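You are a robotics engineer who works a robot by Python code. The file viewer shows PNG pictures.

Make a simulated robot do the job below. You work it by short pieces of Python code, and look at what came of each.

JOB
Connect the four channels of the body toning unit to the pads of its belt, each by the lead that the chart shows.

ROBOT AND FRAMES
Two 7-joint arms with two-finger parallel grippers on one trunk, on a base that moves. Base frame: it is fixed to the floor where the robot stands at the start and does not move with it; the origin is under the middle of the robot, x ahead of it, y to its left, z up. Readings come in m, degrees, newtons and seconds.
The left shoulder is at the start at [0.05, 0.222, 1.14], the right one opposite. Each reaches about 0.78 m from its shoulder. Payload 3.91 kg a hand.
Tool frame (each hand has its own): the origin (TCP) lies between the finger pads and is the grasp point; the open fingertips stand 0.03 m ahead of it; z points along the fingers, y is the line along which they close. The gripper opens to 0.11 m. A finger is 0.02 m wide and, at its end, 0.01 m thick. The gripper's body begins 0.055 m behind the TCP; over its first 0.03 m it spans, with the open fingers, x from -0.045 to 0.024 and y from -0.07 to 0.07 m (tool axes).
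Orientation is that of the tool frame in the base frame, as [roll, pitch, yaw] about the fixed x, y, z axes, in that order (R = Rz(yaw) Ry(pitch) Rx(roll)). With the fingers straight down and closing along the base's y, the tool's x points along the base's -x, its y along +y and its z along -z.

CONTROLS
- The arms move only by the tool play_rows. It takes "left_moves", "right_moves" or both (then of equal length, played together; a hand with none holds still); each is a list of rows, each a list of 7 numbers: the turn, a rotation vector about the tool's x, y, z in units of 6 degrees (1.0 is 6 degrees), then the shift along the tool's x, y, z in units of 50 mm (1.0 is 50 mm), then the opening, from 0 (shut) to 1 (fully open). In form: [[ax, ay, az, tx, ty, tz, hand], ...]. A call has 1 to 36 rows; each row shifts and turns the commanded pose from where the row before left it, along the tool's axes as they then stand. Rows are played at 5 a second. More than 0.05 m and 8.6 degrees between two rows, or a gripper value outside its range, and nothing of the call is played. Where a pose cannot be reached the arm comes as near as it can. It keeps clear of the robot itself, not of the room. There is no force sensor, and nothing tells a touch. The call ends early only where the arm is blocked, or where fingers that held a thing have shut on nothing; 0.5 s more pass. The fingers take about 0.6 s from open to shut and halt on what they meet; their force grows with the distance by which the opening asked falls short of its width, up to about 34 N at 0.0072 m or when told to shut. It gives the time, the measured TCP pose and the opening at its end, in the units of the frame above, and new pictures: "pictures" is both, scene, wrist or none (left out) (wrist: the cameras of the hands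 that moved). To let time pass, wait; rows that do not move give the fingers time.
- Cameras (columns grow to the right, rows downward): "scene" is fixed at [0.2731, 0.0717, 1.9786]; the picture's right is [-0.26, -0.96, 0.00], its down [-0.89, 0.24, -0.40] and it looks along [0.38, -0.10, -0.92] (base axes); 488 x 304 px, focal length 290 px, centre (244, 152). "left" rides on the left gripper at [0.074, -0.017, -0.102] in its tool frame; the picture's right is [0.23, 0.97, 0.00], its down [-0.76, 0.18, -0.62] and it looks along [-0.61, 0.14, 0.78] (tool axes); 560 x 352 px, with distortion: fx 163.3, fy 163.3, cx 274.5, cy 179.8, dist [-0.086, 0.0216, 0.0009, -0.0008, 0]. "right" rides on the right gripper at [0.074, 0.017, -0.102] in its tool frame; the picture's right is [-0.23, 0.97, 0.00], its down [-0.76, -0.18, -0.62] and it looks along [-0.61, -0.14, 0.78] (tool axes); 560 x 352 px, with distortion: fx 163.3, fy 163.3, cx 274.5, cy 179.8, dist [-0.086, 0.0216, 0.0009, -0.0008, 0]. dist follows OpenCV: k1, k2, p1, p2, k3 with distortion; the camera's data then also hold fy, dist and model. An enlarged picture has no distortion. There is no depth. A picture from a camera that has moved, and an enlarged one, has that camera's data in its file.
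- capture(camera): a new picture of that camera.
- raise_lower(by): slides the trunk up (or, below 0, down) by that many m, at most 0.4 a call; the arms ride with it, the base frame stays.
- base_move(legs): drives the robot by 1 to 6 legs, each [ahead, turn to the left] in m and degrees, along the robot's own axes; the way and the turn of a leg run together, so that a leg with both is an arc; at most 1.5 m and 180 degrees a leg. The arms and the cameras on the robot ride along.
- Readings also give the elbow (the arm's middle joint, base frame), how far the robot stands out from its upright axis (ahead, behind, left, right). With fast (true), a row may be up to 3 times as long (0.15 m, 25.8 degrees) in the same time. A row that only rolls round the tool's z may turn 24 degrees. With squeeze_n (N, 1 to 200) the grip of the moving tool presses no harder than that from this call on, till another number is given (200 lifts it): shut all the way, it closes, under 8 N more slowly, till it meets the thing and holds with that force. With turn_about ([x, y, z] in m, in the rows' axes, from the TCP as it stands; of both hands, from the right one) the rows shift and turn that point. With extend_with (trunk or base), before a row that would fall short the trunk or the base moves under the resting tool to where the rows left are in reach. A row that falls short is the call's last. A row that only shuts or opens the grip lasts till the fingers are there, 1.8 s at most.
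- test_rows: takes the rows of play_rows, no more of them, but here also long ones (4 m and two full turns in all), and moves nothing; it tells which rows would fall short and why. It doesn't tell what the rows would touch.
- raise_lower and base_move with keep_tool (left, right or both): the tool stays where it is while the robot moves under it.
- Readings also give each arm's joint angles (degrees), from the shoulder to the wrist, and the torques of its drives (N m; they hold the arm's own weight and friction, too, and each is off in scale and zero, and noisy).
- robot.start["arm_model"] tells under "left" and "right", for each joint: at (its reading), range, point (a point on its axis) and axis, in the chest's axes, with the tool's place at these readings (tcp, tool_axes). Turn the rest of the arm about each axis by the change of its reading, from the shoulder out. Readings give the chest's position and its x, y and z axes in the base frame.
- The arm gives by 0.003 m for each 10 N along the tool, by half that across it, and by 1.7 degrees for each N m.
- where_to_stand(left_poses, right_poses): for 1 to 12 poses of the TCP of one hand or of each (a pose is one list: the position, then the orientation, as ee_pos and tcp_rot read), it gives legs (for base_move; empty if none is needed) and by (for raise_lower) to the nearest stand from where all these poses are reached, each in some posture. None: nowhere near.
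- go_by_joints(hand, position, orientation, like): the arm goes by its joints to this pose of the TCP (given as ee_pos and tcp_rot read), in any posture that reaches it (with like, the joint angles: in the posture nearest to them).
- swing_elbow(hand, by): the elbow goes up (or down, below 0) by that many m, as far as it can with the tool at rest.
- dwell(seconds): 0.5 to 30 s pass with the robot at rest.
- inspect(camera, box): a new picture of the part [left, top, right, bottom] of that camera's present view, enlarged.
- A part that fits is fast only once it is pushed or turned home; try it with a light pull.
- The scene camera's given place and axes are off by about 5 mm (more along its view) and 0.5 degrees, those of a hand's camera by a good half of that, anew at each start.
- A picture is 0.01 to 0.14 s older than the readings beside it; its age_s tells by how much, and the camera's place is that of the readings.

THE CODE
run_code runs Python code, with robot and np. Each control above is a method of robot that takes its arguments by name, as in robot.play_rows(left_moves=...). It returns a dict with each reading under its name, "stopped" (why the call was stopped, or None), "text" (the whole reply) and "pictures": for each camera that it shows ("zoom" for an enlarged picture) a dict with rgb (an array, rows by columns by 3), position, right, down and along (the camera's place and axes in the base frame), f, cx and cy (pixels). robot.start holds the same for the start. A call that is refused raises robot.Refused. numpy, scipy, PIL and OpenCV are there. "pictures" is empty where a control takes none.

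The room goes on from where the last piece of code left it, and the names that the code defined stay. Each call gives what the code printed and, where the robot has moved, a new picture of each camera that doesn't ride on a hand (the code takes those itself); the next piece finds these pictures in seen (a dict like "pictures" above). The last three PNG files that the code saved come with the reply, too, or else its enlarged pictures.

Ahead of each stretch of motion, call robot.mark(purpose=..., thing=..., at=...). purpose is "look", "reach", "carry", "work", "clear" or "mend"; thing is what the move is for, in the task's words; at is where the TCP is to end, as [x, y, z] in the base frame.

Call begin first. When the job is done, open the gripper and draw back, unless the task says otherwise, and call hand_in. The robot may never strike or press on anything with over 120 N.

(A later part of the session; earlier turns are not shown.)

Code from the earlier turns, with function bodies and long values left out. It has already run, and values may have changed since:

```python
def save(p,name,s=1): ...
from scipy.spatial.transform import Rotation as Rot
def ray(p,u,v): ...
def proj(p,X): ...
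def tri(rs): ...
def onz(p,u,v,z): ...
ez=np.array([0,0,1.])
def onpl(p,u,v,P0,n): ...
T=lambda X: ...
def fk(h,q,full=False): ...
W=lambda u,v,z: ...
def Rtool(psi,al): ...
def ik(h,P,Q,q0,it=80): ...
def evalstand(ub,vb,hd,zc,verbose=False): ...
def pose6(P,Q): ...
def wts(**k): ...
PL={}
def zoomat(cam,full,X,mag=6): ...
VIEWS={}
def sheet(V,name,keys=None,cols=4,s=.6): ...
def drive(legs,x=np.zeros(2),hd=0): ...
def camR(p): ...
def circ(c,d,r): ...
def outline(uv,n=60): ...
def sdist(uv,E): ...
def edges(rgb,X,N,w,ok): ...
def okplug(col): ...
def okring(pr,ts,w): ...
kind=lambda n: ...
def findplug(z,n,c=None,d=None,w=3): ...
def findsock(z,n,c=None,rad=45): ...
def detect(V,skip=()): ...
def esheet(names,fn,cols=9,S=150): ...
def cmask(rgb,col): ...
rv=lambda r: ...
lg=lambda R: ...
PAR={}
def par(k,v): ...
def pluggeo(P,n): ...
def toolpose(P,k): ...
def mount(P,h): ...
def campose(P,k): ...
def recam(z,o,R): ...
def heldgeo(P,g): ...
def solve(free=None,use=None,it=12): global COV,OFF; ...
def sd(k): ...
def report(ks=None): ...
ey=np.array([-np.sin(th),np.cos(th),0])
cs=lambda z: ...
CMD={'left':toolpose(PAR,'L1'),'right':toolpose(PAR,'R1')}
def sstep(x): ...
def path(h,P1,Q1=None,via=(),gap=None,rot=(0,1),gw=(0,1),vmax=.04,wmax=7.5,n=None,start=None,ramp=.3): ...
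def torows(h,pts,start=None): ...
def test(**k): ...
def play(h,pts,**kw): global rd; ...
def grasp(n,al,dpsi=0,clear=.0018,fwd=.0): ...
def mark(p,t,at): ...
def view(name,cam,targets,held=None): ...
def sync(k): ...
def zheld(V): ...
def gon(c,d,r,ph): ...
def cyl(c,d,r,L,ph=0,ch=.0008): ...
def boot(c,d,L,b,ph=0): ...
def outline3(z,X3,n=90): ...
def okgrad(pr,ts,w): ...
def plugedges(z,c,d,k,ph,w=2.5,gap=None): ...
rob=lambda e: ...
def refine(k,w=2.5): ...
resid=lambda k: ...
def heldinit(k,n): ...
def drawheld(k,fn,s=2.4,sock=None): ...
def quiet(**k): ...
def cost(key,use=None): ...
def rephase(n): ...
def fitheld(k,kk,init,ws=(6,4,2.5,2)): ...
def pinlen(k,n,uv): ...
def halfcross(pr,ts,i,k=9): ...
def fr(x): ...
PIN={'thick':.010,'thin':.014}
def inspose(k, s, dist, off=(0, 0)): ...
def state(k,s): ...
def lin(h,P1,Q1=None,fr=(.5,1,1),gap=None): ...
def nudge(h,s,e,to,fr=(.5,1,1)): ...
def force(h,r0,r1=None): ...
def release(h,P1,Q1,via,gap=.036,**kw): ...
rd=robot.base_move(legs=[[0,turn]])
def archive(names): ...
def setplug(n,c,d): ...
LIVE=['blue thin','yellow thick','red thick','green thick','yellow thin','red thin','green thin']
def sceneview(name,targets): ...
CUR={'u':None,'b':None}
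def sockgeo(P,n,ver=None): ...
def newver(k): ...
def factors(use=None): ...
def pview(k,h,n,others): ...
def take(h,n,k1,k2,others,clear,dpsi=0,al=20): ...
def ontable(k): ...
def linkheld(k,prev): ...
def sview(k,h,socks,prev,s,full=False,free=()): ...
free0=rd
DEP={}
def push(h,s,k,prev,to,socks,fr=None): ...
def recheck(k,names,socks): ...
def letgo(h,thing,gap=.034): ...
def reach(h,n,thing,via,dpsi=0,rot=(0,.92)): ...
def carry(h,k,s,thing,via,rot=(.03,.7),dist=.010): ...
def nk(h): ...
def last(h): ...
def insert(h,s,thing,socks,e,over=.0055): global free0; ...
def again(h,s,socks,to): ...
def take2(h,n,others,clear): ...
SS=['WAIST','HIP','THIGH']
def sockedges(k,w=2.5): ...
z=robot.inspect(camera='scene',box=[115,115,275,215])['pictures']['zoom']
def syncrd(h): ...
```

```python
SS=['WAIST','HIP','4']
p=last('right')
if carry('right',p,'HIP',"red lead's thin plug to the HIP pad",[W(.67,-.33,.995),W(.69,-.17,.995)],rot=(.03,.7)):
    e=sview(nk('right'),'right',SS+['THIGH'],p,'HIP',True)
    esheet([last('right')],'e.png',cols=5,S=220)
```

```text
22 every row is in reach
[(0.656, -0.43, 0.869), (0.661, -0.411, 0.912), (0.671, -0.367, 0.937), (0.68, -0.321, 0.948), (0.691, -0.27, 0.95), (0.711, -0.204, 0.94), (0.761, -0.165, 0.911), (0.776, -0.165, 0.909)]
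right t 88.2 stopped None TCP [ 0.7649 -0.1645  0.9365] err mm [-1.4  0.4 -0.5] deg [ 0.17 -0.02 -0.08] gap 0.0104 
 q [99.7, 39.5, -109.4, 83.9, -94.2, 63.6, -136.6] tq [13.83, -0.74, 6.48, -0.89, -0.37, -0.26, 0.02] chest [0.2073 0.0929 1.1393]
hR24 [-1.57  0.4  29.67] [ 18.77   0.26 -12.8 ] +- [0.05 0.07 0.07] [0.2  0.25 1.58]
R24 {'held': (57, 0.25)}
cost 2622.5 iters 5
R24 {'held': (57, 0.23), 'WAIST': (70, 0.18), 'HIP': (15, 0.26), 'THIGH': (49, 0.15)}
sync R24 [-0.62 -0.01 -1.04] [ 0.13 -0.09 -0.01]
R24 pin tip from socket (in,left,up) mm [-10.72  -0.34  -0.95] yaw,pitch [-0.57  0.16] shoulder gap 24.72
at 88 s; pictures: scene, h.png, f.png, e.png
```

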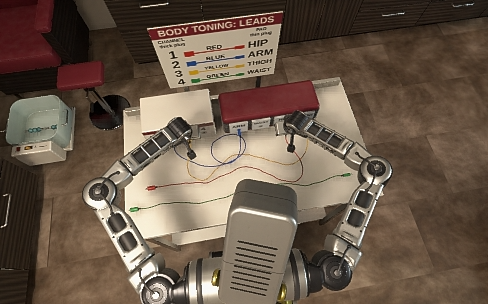

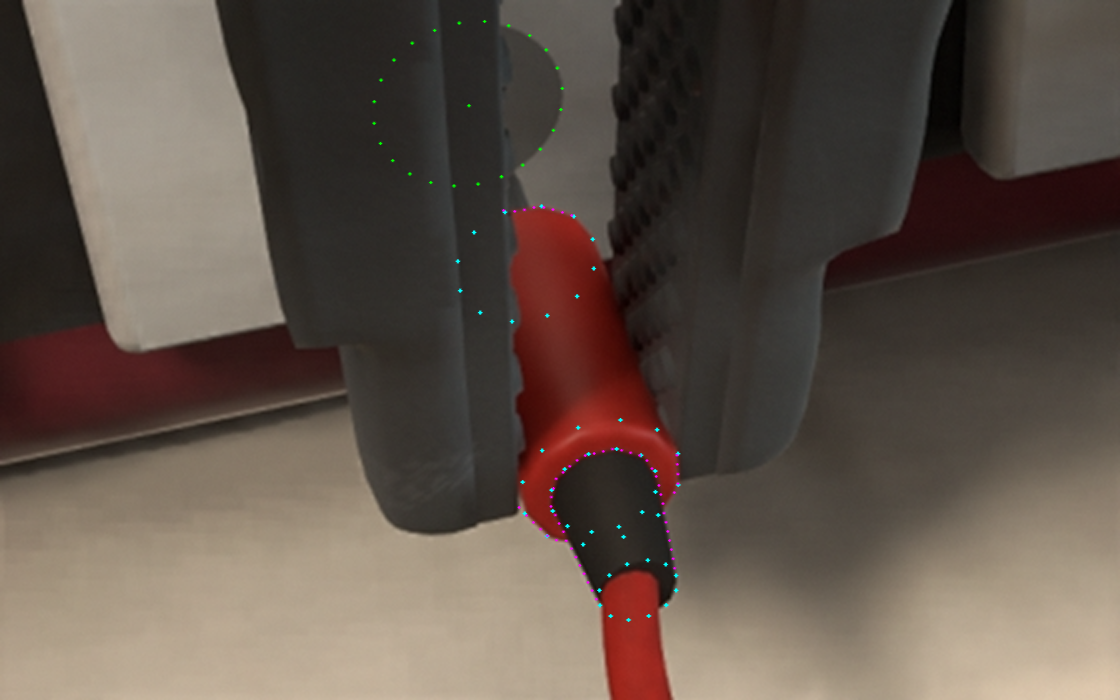

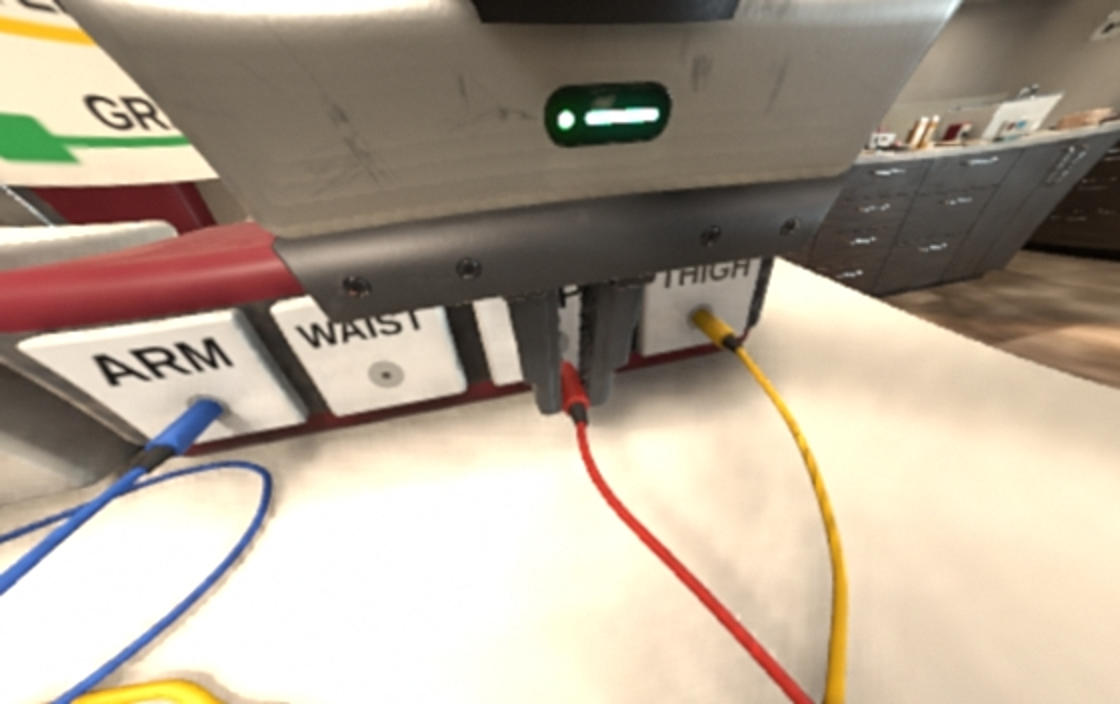

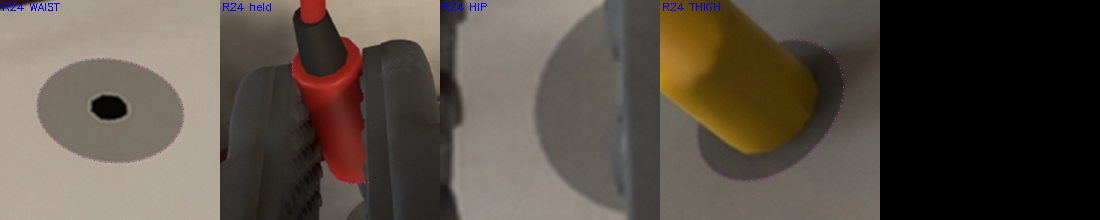

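```python
SS=['ARM','WAIST','HIP','THIGH']
e=insert('right','HIP',"red lead's thin plug into the HIP pad",SS,e,over=.005)
if e[0]>.0137 and force('right',free0)[0]>9: e=again('right','HIP',SS,.0113)
```

```text
right t 89.1 stopped None TCP [ 0.7736 -0.1634  0.9389] err mm [-0.8  1.2  2.2] deg [-0.16 -0.03 -0.06] gap 0.0104 
 q [99.3, 37.9, -108.9, 80.9, -93.4, 63.7, -138.2] tq [13.8, -0.55, 6.32, -0.66, -0.3, -0.21, 0.06] chest [0.2074 0.093  1.1393]
hR25 [-1.44  0.38 29.87] [ 19.06   0.18 -13.6 ] +- [0.05 0.07 0.07] [0.2  0.25 1.79]
R25 {'held': (54, 0.19)}
R25 {'held': (54, 0.19), 'WAIST': (70, 0.23), 'ARM': (50, 0.21), 'HIP': (18, 0.26), 'THIGH': (45, 0.16)}
sync R25 [0.8  0.78 0.97] [-0.02 -0.08 -0.02]
R25 pin tip from socket (in,left,up) mm [-1.22  0.65  0.66] yaw,pitch [-0.64 -0.01] shoulder gap 15.22
right t 89.6 stopped None TCP [ 0.7735 -0.1632  0.9387] err mm [-2.2  1.   1.4] deg [-0.14  0.05 -0.04] gap 0.0104 
 q [99.3, 37.9, -108.9, 81.0, -93.4, 63.7, -138.1] tq [14.34, 0.08, 6.17, -0.56, -0.33, -0.22, 0.06] chest [0.2074 0.093  1.1393]
hR26 [-1.44  0.39 29.87] [19.06  0.2  16.03] +- [0.05 0.07 0.07] [0.2  0.25 1.79]
R26 {'held': (54, 0.2)}
R26 {'held': (54, 0.2), 'WAIST': (70, 0.25), 'ARM': (50, 0.23), 'HIP': (16, 0.15), 'THIGH': (48, 0.19)}
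sync R26 [-0.68  0.57  0.27] [ 0.   -0.   -0.03]
R26 pin tip from socket (in,left,up) mm [-1.38  0.81  0.5 ] yaw,pitch [-0.59 -0.01] shoulder gap 15.38
not aligned
at 90 s; pictures: scene, h.png, f.png
```

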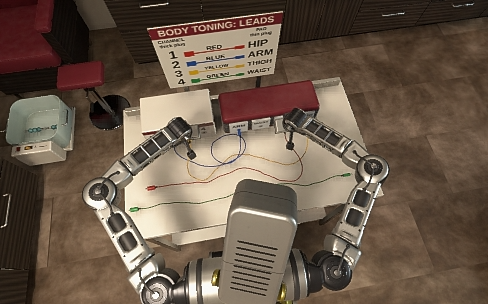

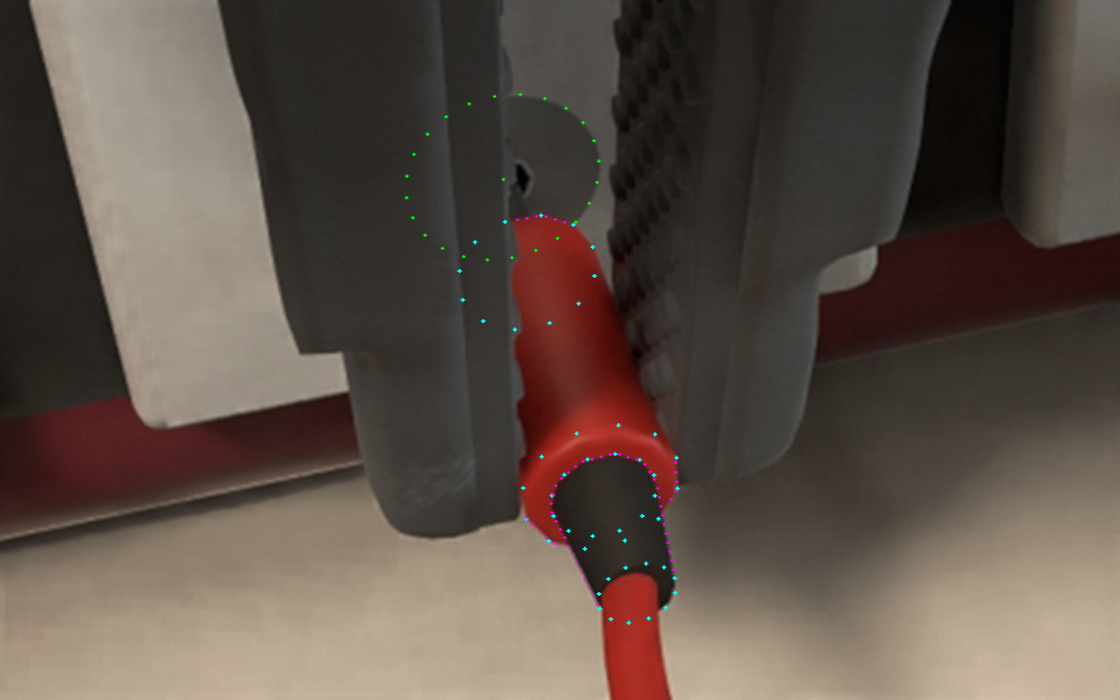

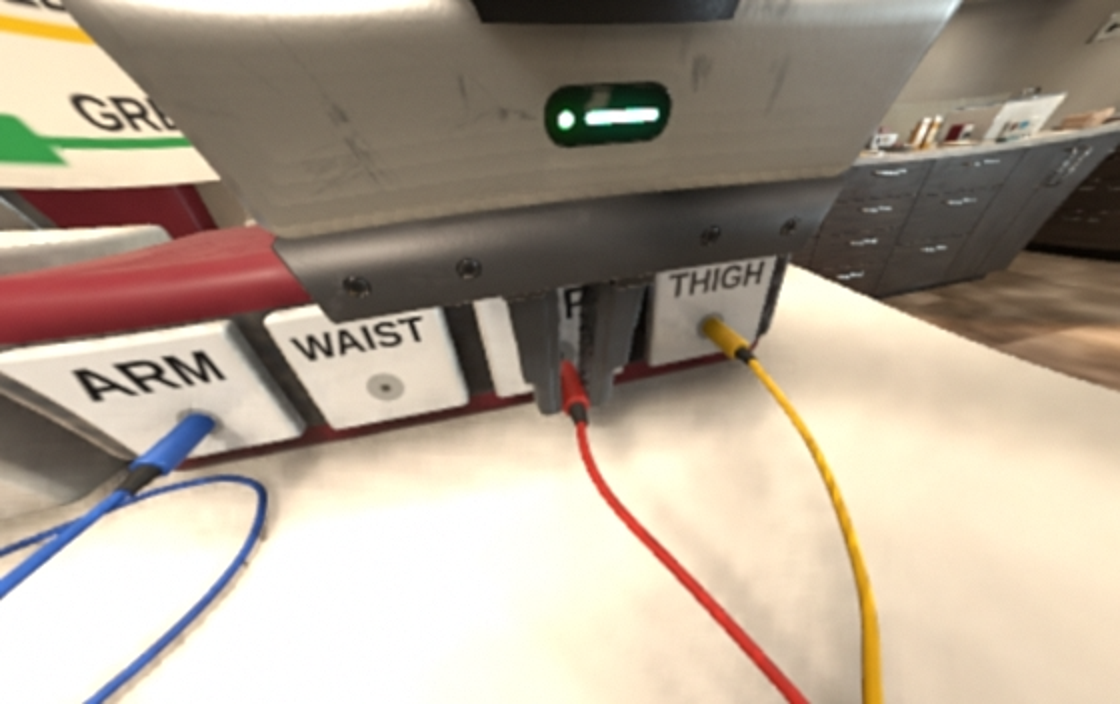

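```python
free0=rd
P0,Q0=CMD['right'];n=sockgeo(PAR,'HIP')[1]
play('right',[(P0-ey*.0003+n*d,Q0,0.) for d in (.001,.003,.006)]);DEP['right']=.0053;print(force('right',free0))
p=last('right');e=sview(nk('right'),'right',SS,p,'HIP')
if e[0]>.003:
    e=again('right','HIP',SS,.019)
    if e[0]>.0137 and force('right',free0)[0]>9: e=again('right','HIP',SS,.0113)
```

```text
right t 90.6 stopped None TCP [ 0.7795 -0.1648  0.9366] err mm [-1.6 -0.9 -0.9] deg [-0.01  0.25  0.08] gap 0.0104 
 q [98.8, 36.9, -108.6, 78.9, -92.8, 63.9, -139.3] tq [14.85, -1.17, 6.44, -0.58, -0.57, -0.67, 0.08] chest [0.2071 0.0929 1.1393]
[ 2.6  0.6 -0.5]
hR27 [-1.43  0.36 29.86] [ 19.04   0.11 -13.59] +- [0.05 0.07 0.07] [0.19 0.25 1.77]
R27 {'held': (55, 0.19)}
R27 {'held': (55, 0.19), 'WAIST': (70, 0.2), 'ARM': (50, 0.24), 'HIP': (10, 0.23), 'THIGH': (47, 0.2)}
sync R27 [-0.77 -0.39 -0.59] [0.02 0.23 0.02]
R27 pin tip from socket (in,left,up) mm [ 3.72  0.02 -0.24] yaw,pitch [-0.72 -0.22] shoulder gap 10.28
right t 91.9 stopped None TCP [ 0.79  -0.164  0.938] err mm [-3.9  0.4  1.1] deg [ 0.01  0.62 -0.14] gap 0.0104 
 q [98.0, 34.9, -107.9, 74.4, -91.2, 64.4, -142.2] tq [16.59, -0.34, 7.62, -3.1, -1.32, -1.73, 0.04] chest [0.2076 0.0936 1.1386]
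F [ 9.1 -0.1  0.4] commanded depth 0.019
hR28 [-1.4   0.35 29.88] [19.21  0.07 15.63] +- [0.05 0.08 0.07] [0.19 0.25 1.8 ]
R28 {'held': (54, 0.17)}
R28 {'held': (54, 0.17), 'WAIST': (70, 0.24), 'ARM': (50, 0.3), 'HIP': (7, 0.55), 'THIGH': (46, 0.16)}
sync R28 [-3.51  0.9   0.33] [-0.06  0.62 -0.1 ]
R28 pin tip from socket (in,left,up) mm [14.01 -0.11 -0.43] yaw,pitch [-0.62 -1.01] shoulder gap -0.01
body shift [-0.26  1.11  0.01]
right t 92.6 stopped None TCP [ 0.7896 -0.1645  0.9373] err mm [ 6.8 -1.1  0. ] deg [-0.16 -1.2  -0.13] gap 0.0104 
 q [98.2, 36.0, -108.1, 76.5, -92.7, 63.3, -140.7] tq [14.38, 0.81, 5.11, 0.49, 0.19, 0.74, 0.12] chest [0.2095 0.0932 1.1393]
F [-5.8 -0.7  1. ] commanded depth 0.0113
hR29 [-1.44  0.36 29.86] [ 19.08   0.09 -12.69] +- [0.05 0.08 0.07] [0.2  0.25 1.86]
R29 {'held': (54, 0.16)}
R29 {'held': (54, 0.16), 'WAIST': (70, 0.25), 'ARM': (50, 0.31), 'HIP': (7, 0.19), 'THIGH': (44, 0.23)}
sync R29 [ 6.95 -0.65 -0.62] [-0.16 -1.19 -0.1 ]
R29 pin tip from socket (in,left,up) mm [14.1  -0.12 -0.15] yaw,pitch [-0.54  0.3 ] shoulder gap -0.1
body shift [-0.61  0.64  1.59]
at 93 s; pictures: scene, h.png, f.png
```

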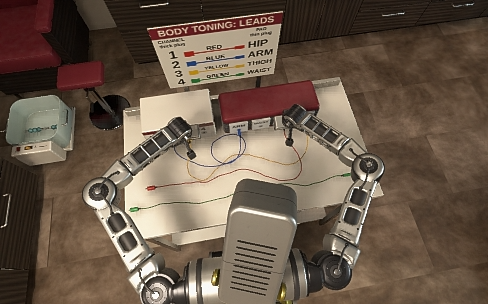

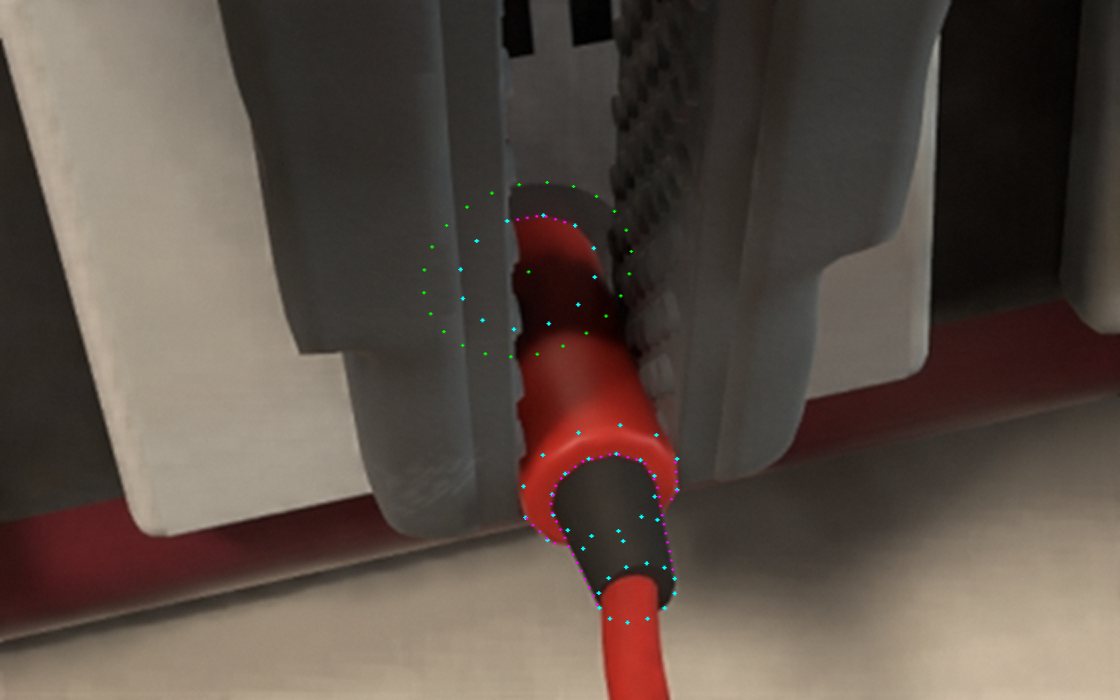

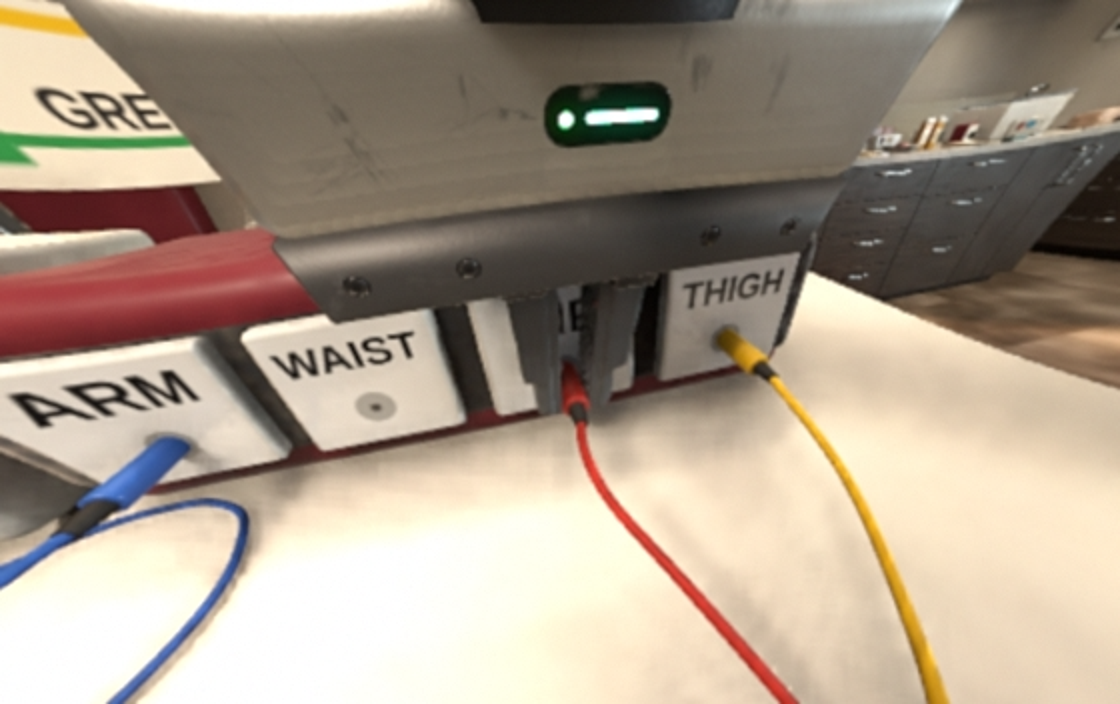

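```python
letgo('right',"red lead's thin plug",gap=.034);syncrd('right');syncrd('left');newver('b')
recheck('S4',['red thick','green thick'],['4','WAIST'])
if reach('left','red thick',"red lead's thick plug",[CMD['left'][0]+W(-.04,.01,.02)]):
    pview(nk('left'),'left','red thick',['green thick'])
    p,Q=CMD['left'];c=Q.T@(PL['red thick']['c']-p)
    if 'red thick' in VIEWS[last('left')]['E'] and abs(c[1])<.007: take2('left','red thick',['green thick'],.002)
```

```text
right t 94.4 stopped None TCP [ 0.7704 -0.1662  0.9844] err mm [-2.7 -2.2  0.6] deg [-0.01  0.49  0.25] gap 0.0344 
 q [103.4, 39.1, -106.3, 81.9, -90.7, 69.1, -139.8] tq [13.55, -1.01, 6.24, -1.01, -0.29, -0.25, 0.02] chest [0.2073 0.0936 1.139 ]
red thick True [0.6436 0.3982 0.8675] 90.9 moved [-0.1  1.3  0. ]
green thick True [0.5703 0.4657 0.8675] 89.4 moved [ 0. -0.  0.]
{'du11': array([ 0.55,  0.45, -4.36]), 'db15': array([-0.01, -0.03,  0.57])}
17 every row is in reach
left t 98.1 stopped None TCP [0.6417 0.3904 0.9173] err mm [-2.1  2.4  0.2] deg [-0.03  0.2  -0.08] gap 0.0392 
 q [101.5, 57.5, -113.0, 109.3, -99.6, 92.1, -33.6] tq [10.07, -1.37, 6.25, -0.63, -0.23, 0.07, 0.05] chest [0.2073 0.0936 1.1385]
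L21 {'red thick': (111, 0.17)}
sync L21 [-1.09  2.08 -0.62] [-0.02  0.09 -0.02]
plug in tool [ 9.  -1.1 48.8] [-0.9403  0.0001  0.3405] clear 25.9
left t 99.2 stopped None TCP [0.6436 0.3887 0.8907] err mm [-0.2  0.7 -1.9] deg [-0.05  0.1   0.14] gap 0.0293 
 q [98.3, 56.2, -113.8, 107.8, -101.7, 89.3, -32.6] tq [10.95, 0.04, 6.14, 0.06, -0.29, 0.09, 0.14] chest [0.2087 0.0939 1.1389]
L22 {'red thick': (119, 0.15)}
sync L22 [ 0.96  0.02 -0.89] [-0.07  0.09  0.11]
plug in tool [-1.4  0.9 26.2] [-0.9402  0.0012  0.3405] clear 1.1
left t 99.7 stopped None TCP [0.6422 0.3873 0.8923] err mm [-1.9 -0.7 -0.1] deg [-0.12  0.01 -0.07] gap 0.0151 
 q [98.4, 56.3, -113.8, 108.1, -101.7, 89.4, -32.4] tq [11.18, 0.08, 6.52, -0.1, -0.16, 0.27, 0.16] chest [0.2086 0.0939 1.139 ]
sync L23 [-2.21 -0.57  0.61] [-0.07 -0.02 -0.  ]
expected [-1.45  0.   27.66] 19.9
hL23 [-1.36  0.15 26.45] [20.09 -0.02 12.5 ] +- [0.17 0.06 0.27] [0.21 0.17 1.14]
L23 {'held': (68, 0.18)}
hL23 [-1.93  0.3  27.38] [19.54 -0.08 13.03] +- [0.13 0.06 0.2 ] [0.19 0.19 1.2 ]
L23 {'held': (66, 0.21)}
at 100 s; pictures: scene, h.png
```

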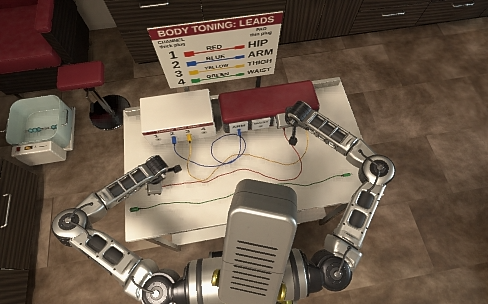

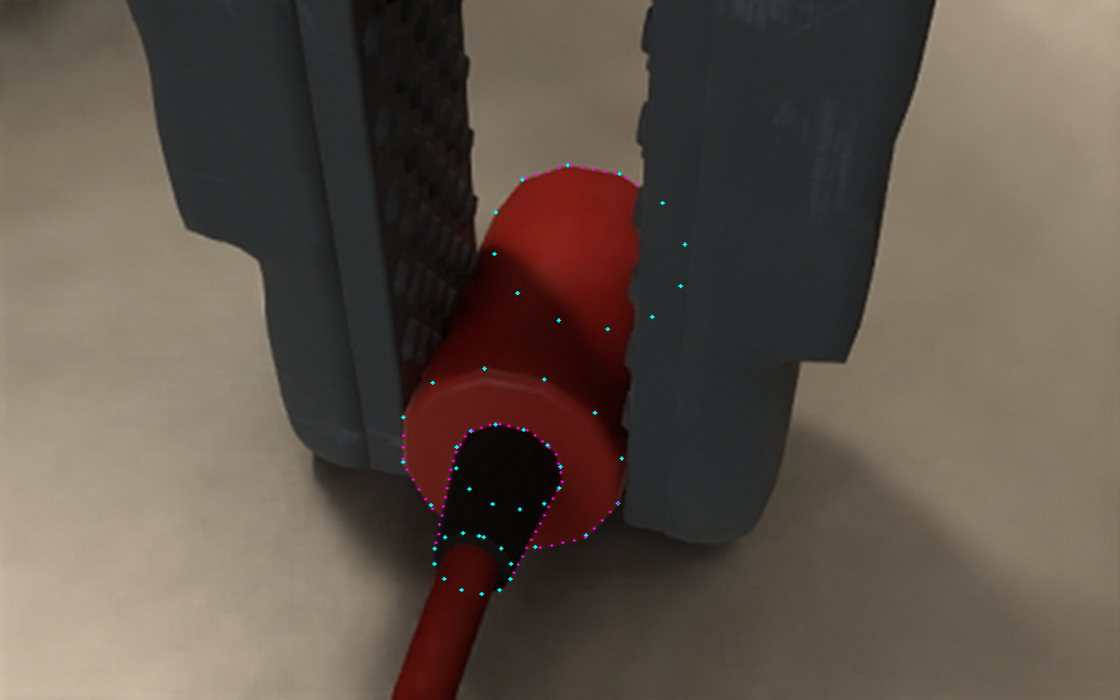

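```python
quiet(free=['vL23','hL23']);print(PAR['hL23']);sync('L23')
SS=['1','2','3','4']
p=last('left')
if carry('left',p,'1',"red lead's thick plug to channel 1",[W(.69,.355,.96)],rot=(.03,.75)):
    e=sview(nk('left'),'left',SS,p,'1',True)
    esheet([last('left')],'e.png',cols=5,S=220)
```

```text
[-0.0015  0.0002  0.0267  0.3486 -0.0003  0.2191]
sync L23 [ 0.   -0.01 -0.72] [ 0.    0.01 -0.  ]
20 every row is in reach
[(0.642, 0.398, 0.868), (0.648, 0.395, 0.897), (0.666, 0.385, 0.918), (0.69, 0.372, 0.924), (0.717, 0.36, 0.921), (0.762, 0.349, 0.91), (0.793, 0.348, 0.906)]
left t 104.0 stopped None TCP [0.7861 0.3457 0.9347] err mm [ 2.1 -2.   1. ] deg [-0.04 -0.23 -0.11] gap 0.0154 
 q [100.1, 50.3, -109.5, 88.4, -97.6, 63.6, -135.1] tq [12.7, -0.97, 7.04, -1.06, -0.23, -0.33, 0.17] chest [0.2087 0.0938 1.1391]
hL24 [-1.44  0.19 26.72] [20.11  0.3  13.08] +- [0.05 0.06 0.07] [0.16 0.19 1.17]
L24 {'held': (67, 0.22)}
cost 3018.5 iters 6
L24 {'held': (67, 0.21), '4': (70, 0.15), '1': (17, 0.16), '2': (48, 0.11), '3': (48, 0.19)}
sync L24 [ 1.64 -1.78  2.28] [-0.08 -0.32 -0.1 ]
L24 pin tip from socket (in,left,up) mm [-8.52 -1.57  2.43] yaw,pitch [0.47 0.13] shoulder gap 18.52
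at 104 s; pictures: scene, h.png, f.png, e.png
```

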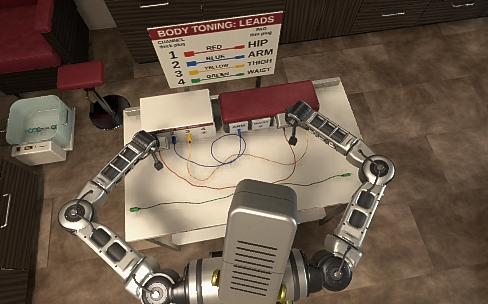

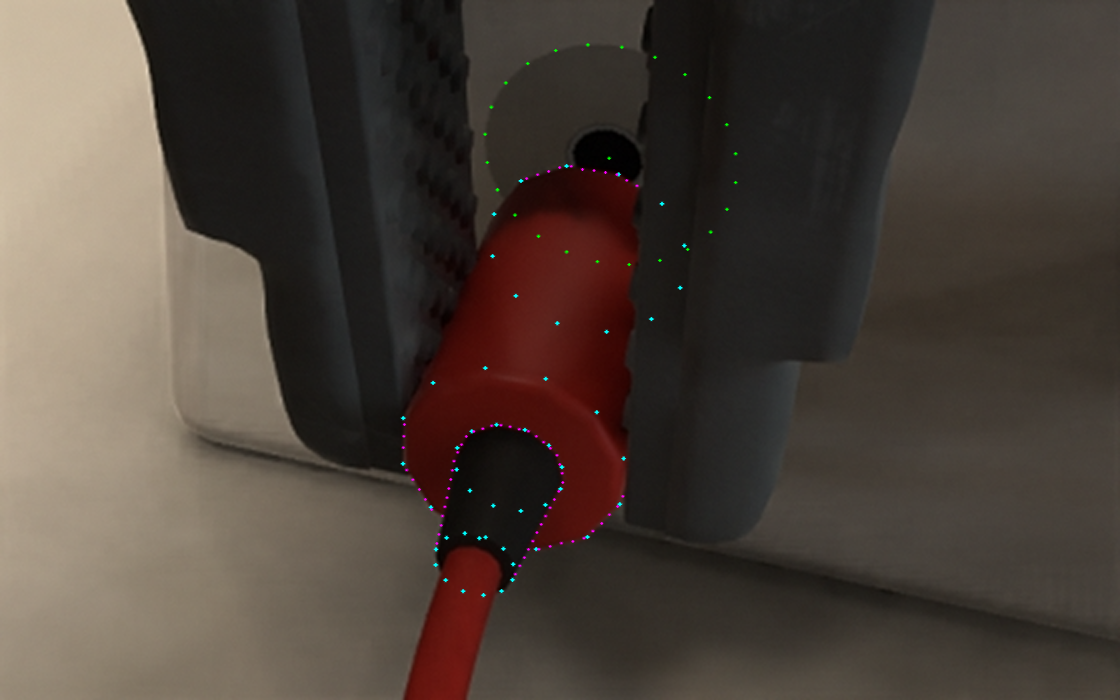

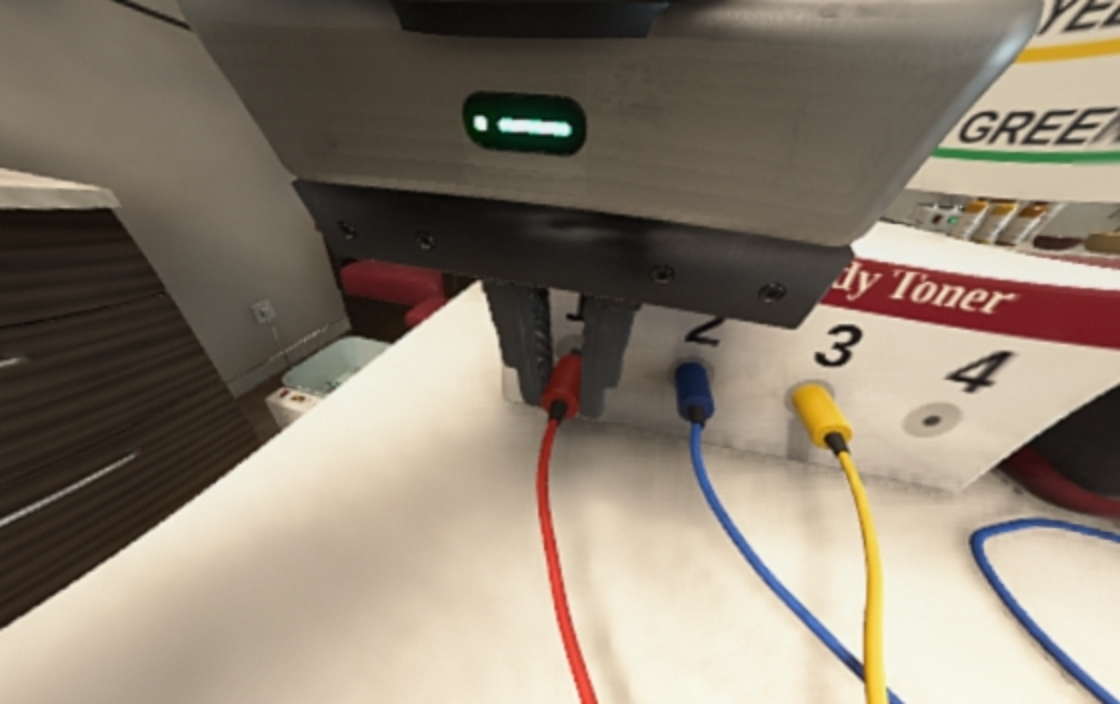

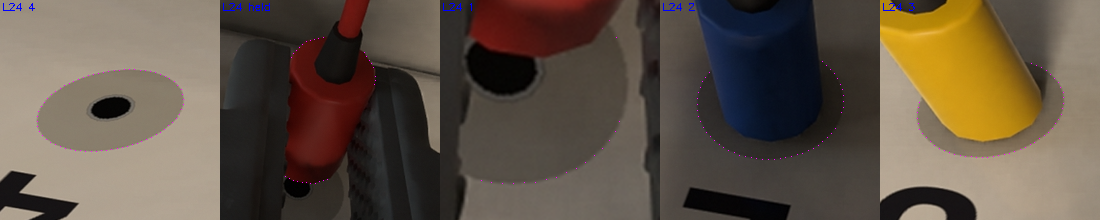

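```python
def push(h,s,k,prev,to,socks,fr=None,side=0):
    n=sockgeo(PAR,s)[1];d=to-DEP[h];DEP[h]=to;m=max(2,int(np.ceil(abs(d)/.003)));P0,Q0=CMD[h]
    fr=fr or tuple((np.arange(m)+1)/m)
    if np.any(side): fr=(.001/d,)+fr
    play(h,[(P0+side+n*d*f,Q0,0.) for f in fr]);print('F',force(h,free0),'commanded depth',to)
    newver(kind(s));e=sview(k,h,socks,prev,s,free=[CUR[kind(s)]]);print('body shift',np.round(PAR[CUR[kind(s)]]*1000,2));return e
def insert(h,s,thing,socks,e,over=.005):
    global free0
    kk=VIEWS[last(h)]['held'][1];mark("work",thing,inspose(last(h),s,-PIN[kk])[0])
    if e[0]<-.004:
        play(h,nudge(h,s,e,[-.002,e[1]*.25,e[2]*.25],fr=(.4,.8,1)));p=last(h);e=sview(nk(h),h,socks,p,s)
    if np.hypot(*e[1:])>.0012: print('not aligned');return e
    free0=rd;DEP[h]=e[0];p=last(h)
    return push(h,s,nk(h),p,PIN[kk]+over,socks,side=-.65*(ey*e[1]+ez*e[2]))
e=insert('left','1',"red lead's thick plug into channel 1",SS,e,over=.0045)
```

```text
left t 105.0 stopped None TCP [0.7919 0.3466 0.9331] err mm [-0.4 -0.5 -1. ] deg [-0.   -0.11 -0.11] gap 0.0154 
 q [99.5, 49.6, -109.3, 86.7, -97.3, 63.1, -136.0] tq [12.95, -1.06, 7.07, -1.34, -0.17, -0.34, 0.09] chest [0.2087 0.0939 1.1391]
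hL25 [-1.28  0.2  26.7 ] [20.18  0.32 13.61] +- [0.05 0.05 0.07] [0.16 0.18 1.13]
L25 {'held': (67, 0.18)}
L25 {'held': (67, 0.18), '4': (70, 0.14), '1': (14, 0.2), '2': (50, 0.15), '3': (48, 0.2)}
sync L25 [-0.76  0.08 -1.05] [ 0.01 -0.07  0.02]
L25 pin tip from socket (in,left,up) mm [-2.73 -0.3  -0.4 ] yaw,pitch [0.46 0.19] shoulder gap 12.73
left t 106.7 stopped None TCP [0.8035 0.3473 0.9326] err mm [-5.1  0.1 -0.7] deg [0.16 0.56 0.06] gap 0.0154 
 q [98.5, 47.2, -108.5, 81.6, -95.1, 63.4, -139.4] tq [14.09, -0.06, 7.22, -4.14, -1.51, -1.76, 0.14] chest [0.2079 0.0937 1.1386]
F [11.4  1.1 -3.7] commanded depth 0.014499999999999999
hL26 [-1.26  0.14 26.69] [20.14  0.12 12.46] +- [0.05 0.05 0.07] [0.16 0.18 1.17]
L26 {'held': (67, 0.2)}
L26 {'held': (67, 0.2), '4': (70, 0.13), '1': (12, 0.4), '2': (45, 0.19), '3': (49, 0.14)}
sync L26 [-4.38  0.18  0.33] [0.11 0.61 0.06]
L26 pin tip from socket (in,left,up) mm [10.26 -0.09 -0.15] yaw,pitch [ 0.04 -0.38] shoulder gap -0.26
body shift [ 0.38  0.35 -2.65]
at 107 s; pictures: scene, h.png, f.png
```

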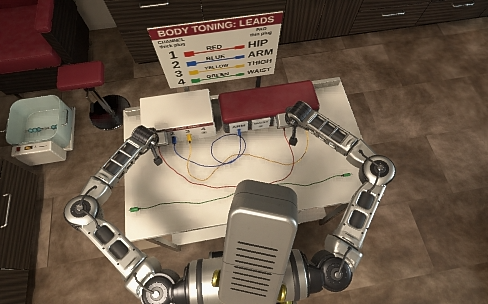

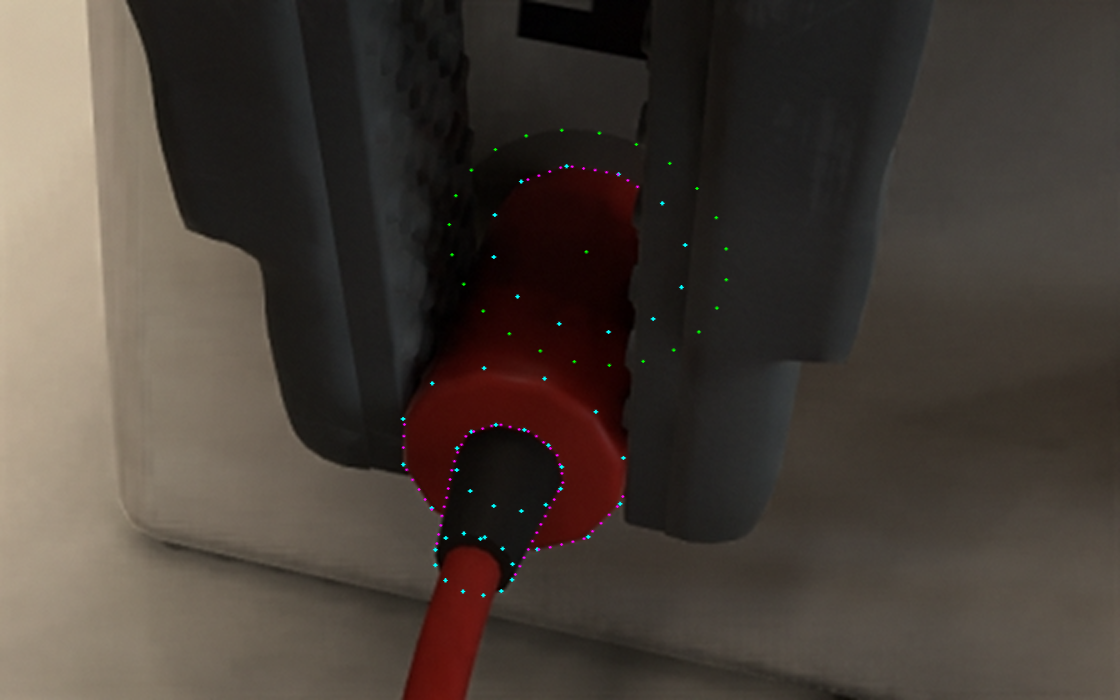

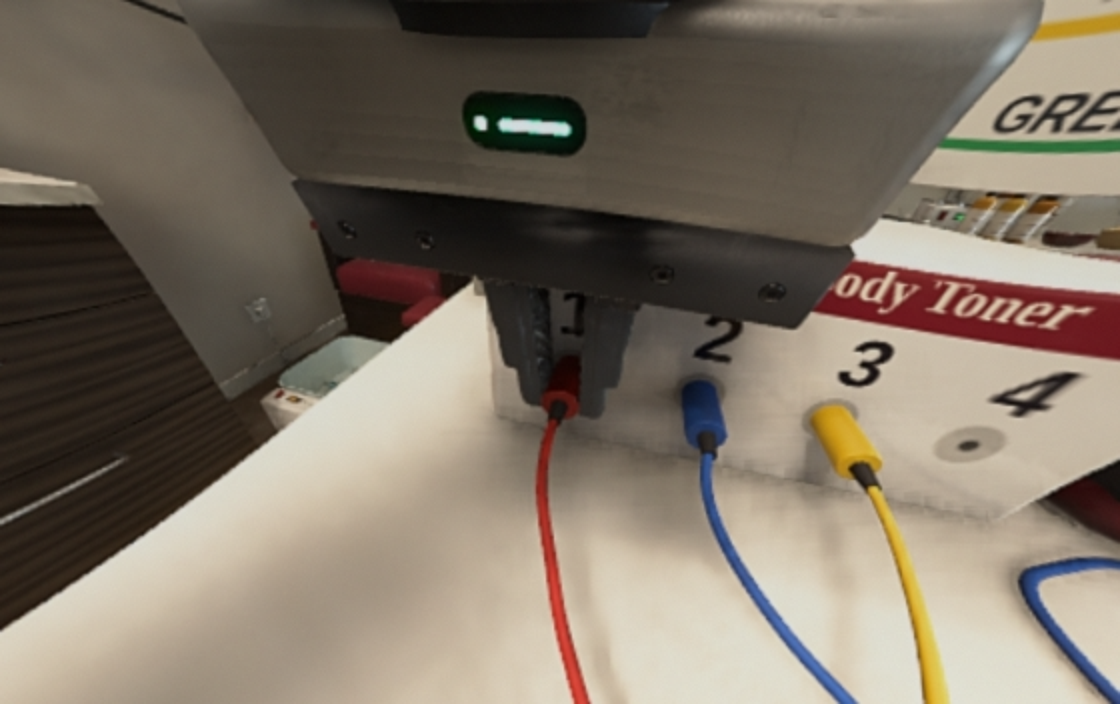

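```python
e=again('left','1',SS,.0068)
```

```text
left t 107.4 stopped None TCP [0.8032 0.3473 0.9323] err mm [ 6.6 -0.2 -1.4] deg [-0.08 -0.74 -0.1 ] gap 0.0155 
 q [99.5, 47.6, -110.0, 83.0, -95.7, 62.2, -138.1] tq [13.53, 0.31, 6.23, -0.11, 0.16, 0.23, 0.2] chest [0.2088 0.0935 1.1396]
F [-3.8  0.5  0.9] commanded depth 0.0068
hL27 [-1.26  0.18 26.67] [20.11  0.2  13.19] +- [0.05 0.05 0.07] [0.16 0.17 1.27]
L27 {'held': (66, 0.16)}
L27 {'held': (66, 0.16), '4': (70, 0.19), '1': (12, 0.34), '2': (37, 0.18), '3': (47, 0.12)}
sync L27 [ 7.31  0.1  -0.24] [-0.09 -0.76 -0.08]
L27 pin tip from socket (in,left,up) mm [10.21  0.04  0.09] yaw,pitch [0.26 0.4 ] shoulder gap -0.21
body shift [ 0.34  0.53 -3.04]
at 107 s; pictures: scene, h.png, f.png
```

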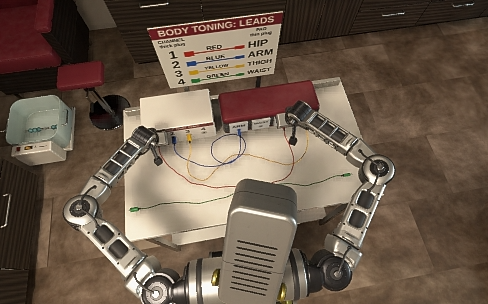

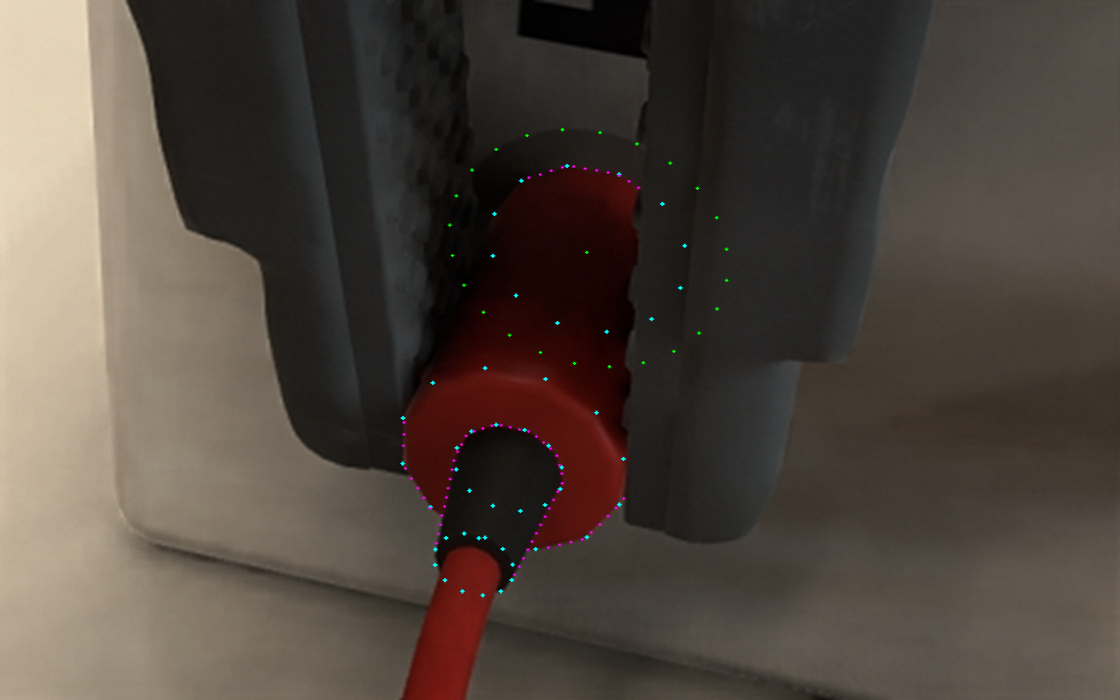

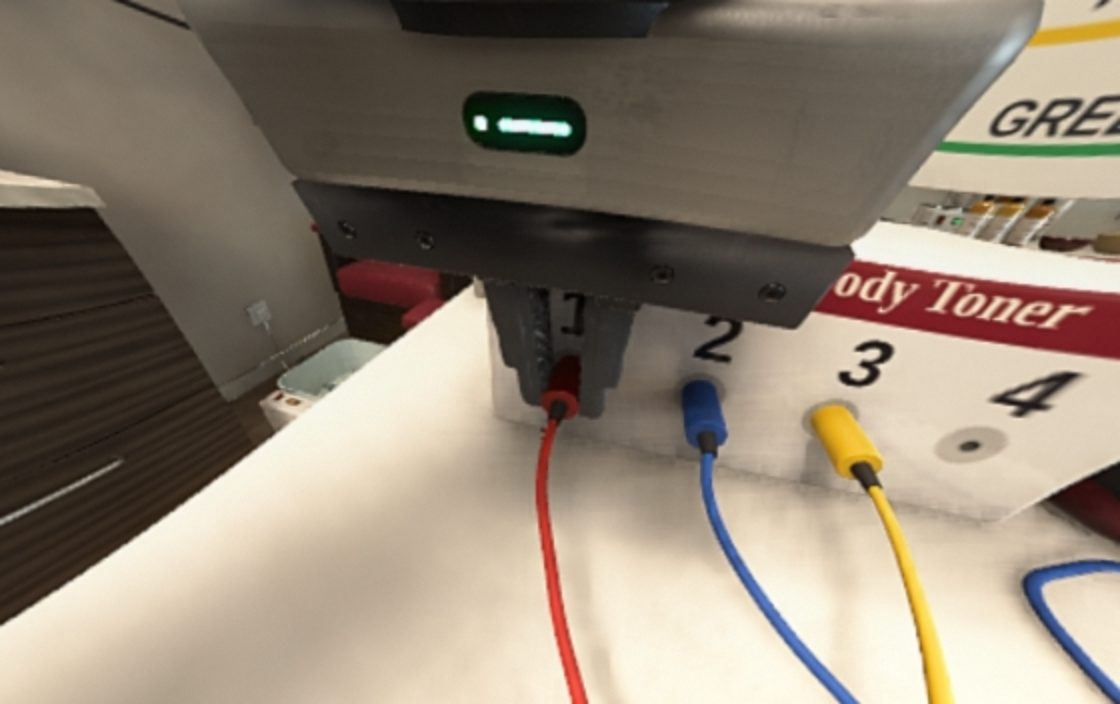

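```python
newver('u');recheck('S5',['green thick','green thin'],['4','WAIST'])
letgo('left',"red lead's thick plug",gap=.039);syncrd('left')
def take2(h,n,others,clear):
    k1=nk(h);k2=nk(h)
    if take(h,n,k1,k2,others,clear):
        ontable(k2);quiet(free=['v'+k2,'h'+k2]);fitheld(k2,kind(n),PAR['h'+k2],ws=(2,));sync(k2);drawheld(k2,'h.png',2);LIVE.remove(n);archive([n])
        import os;os.remove('e.png');os.remove('f.png')
if reach('left','green thick',"green lead's thick plug",[CMD['left'][0]+W(-.04,.01,.01)]):
    pview(nk('left'),'left','green thick',[])
    p,Q=CMD['left'];c=Q.T@(PL['green thick']['c']-p)
    if 'green thick' in VIEWS[last('left')]['E'] and abs(c[1])<.007: take2('left','green thick',[],.002)
z=robot.inspect(camera='scene',box=[115,115,275,215])['pictures']['zoom'];save(z,'z2.png',2)
```

```text
green thick True [0.5703 0.4656 0.8674] 89.4 moved [ 0.  -0.1  0. ]
green thin True [ 0.5617 -0.3749  0.8649] -90.6 moved [ 0.  -0.2  0. ]
{'du18': array([ 0.41,  0.46, -2.66]), 'db15': array([ 0.01, -0.04,  0.04])}
left t 109.1 stopped None TCP [0.7833 0.3484 0.9799] err mm [-3.1  0.8 -0.3] deg [-0.09  0.51 -0.02] gap 0.0395 
 q [105.0, 51.1, -108.1, 89.1, -94.1, 68.8, -137.0] tq [13.13, -0.75, 7.12, -1.15, -0.11, -0.28, 0.1] chest [0.2088 0.0931 1.1405]
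17 every row is in reach
left t 112.8 stopped None TCP [0.5733 0.4556 0.9151] err mm [ 3.2  0.2 -1.8] deg [0.03 0.   0.08] gap 0.0395 
 q [107.4, 77.6, -119.2, 123.9, -106.7, 93.3, -40.0] tq [7.09, -1.56, 6.14, 0.34, -0.24, 0.11, 0.1] chest [0.2088 0.0931 1.1403]
L28 {'green thick': (103, 0.18)}
sync L28 [ 2.41  0.67 -1.93] [ 0.   -0.09  0.09]
plug in tool [ 7.4  2.4 48. ] [-0.9392 -0.0002  0.3435] clear 24.6
left t 114.0 stopped None TCP [0.57   0.454  0.8926] err mm [-0.2 -1.4  0.2] deg [ 0.1   0.3  -0.01] gap 0.0291 
 q [104.2, 77.2, -120.4, 123.7, -109.5, 89.8, -38.3] tq [6.74, -1.99, 5.54, -0.18, -0.23, 0.23, 0.14] chest [0.209  0.093  1.1403]
L29 {'green thick': (111, 0.2)}
sync L29 [-0.18 -0.82  0.06] [0.14 0.22 0.01]
plug in tool [-1.9 -0.1 27.4] [-0.941   0.0013  0.3383] clear 2.1
left t 114.6 stopped None TCP [0.5692 0.4542 0.8928] err mm [-0.8 -0.3  0.3] deg [-0.05  0.08 -0.02] gap 0.0152 
 q [104.3, 77.2, -120.3, 123.7, -109.3, 90.0, -38.4] tq [7.51, -1.23, 5.94, 0.42, -0.2, 0.14, 0.15] chest [0.2087 0.0931 1.1403]
sync L30 [-0.16  0.35  0.65] [-0.04  0.   -0.02]
expected [-1.39  0.   27.86] 19.8
hL30 [-1.54  0.13 27.22] [20.1  -0.05 14.63] +- [0.17 0.07 0.28] [0.22 0.18 1.23]
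L30 {'held': (65, 0.17)}
hL30 [-1.62  0.17 27.36] [ 20.04  -0.02 -14.9 ] +- [0.13 0.06 0.21] [0.2  0.19 1.14]
L30 {'held': (65, 0.15)}
sync L30 [ 0.   -0.   -0.39] [ 0.    0.01 -0.  ]
at 115 s; pictures: scene, h.png, z2.png
```

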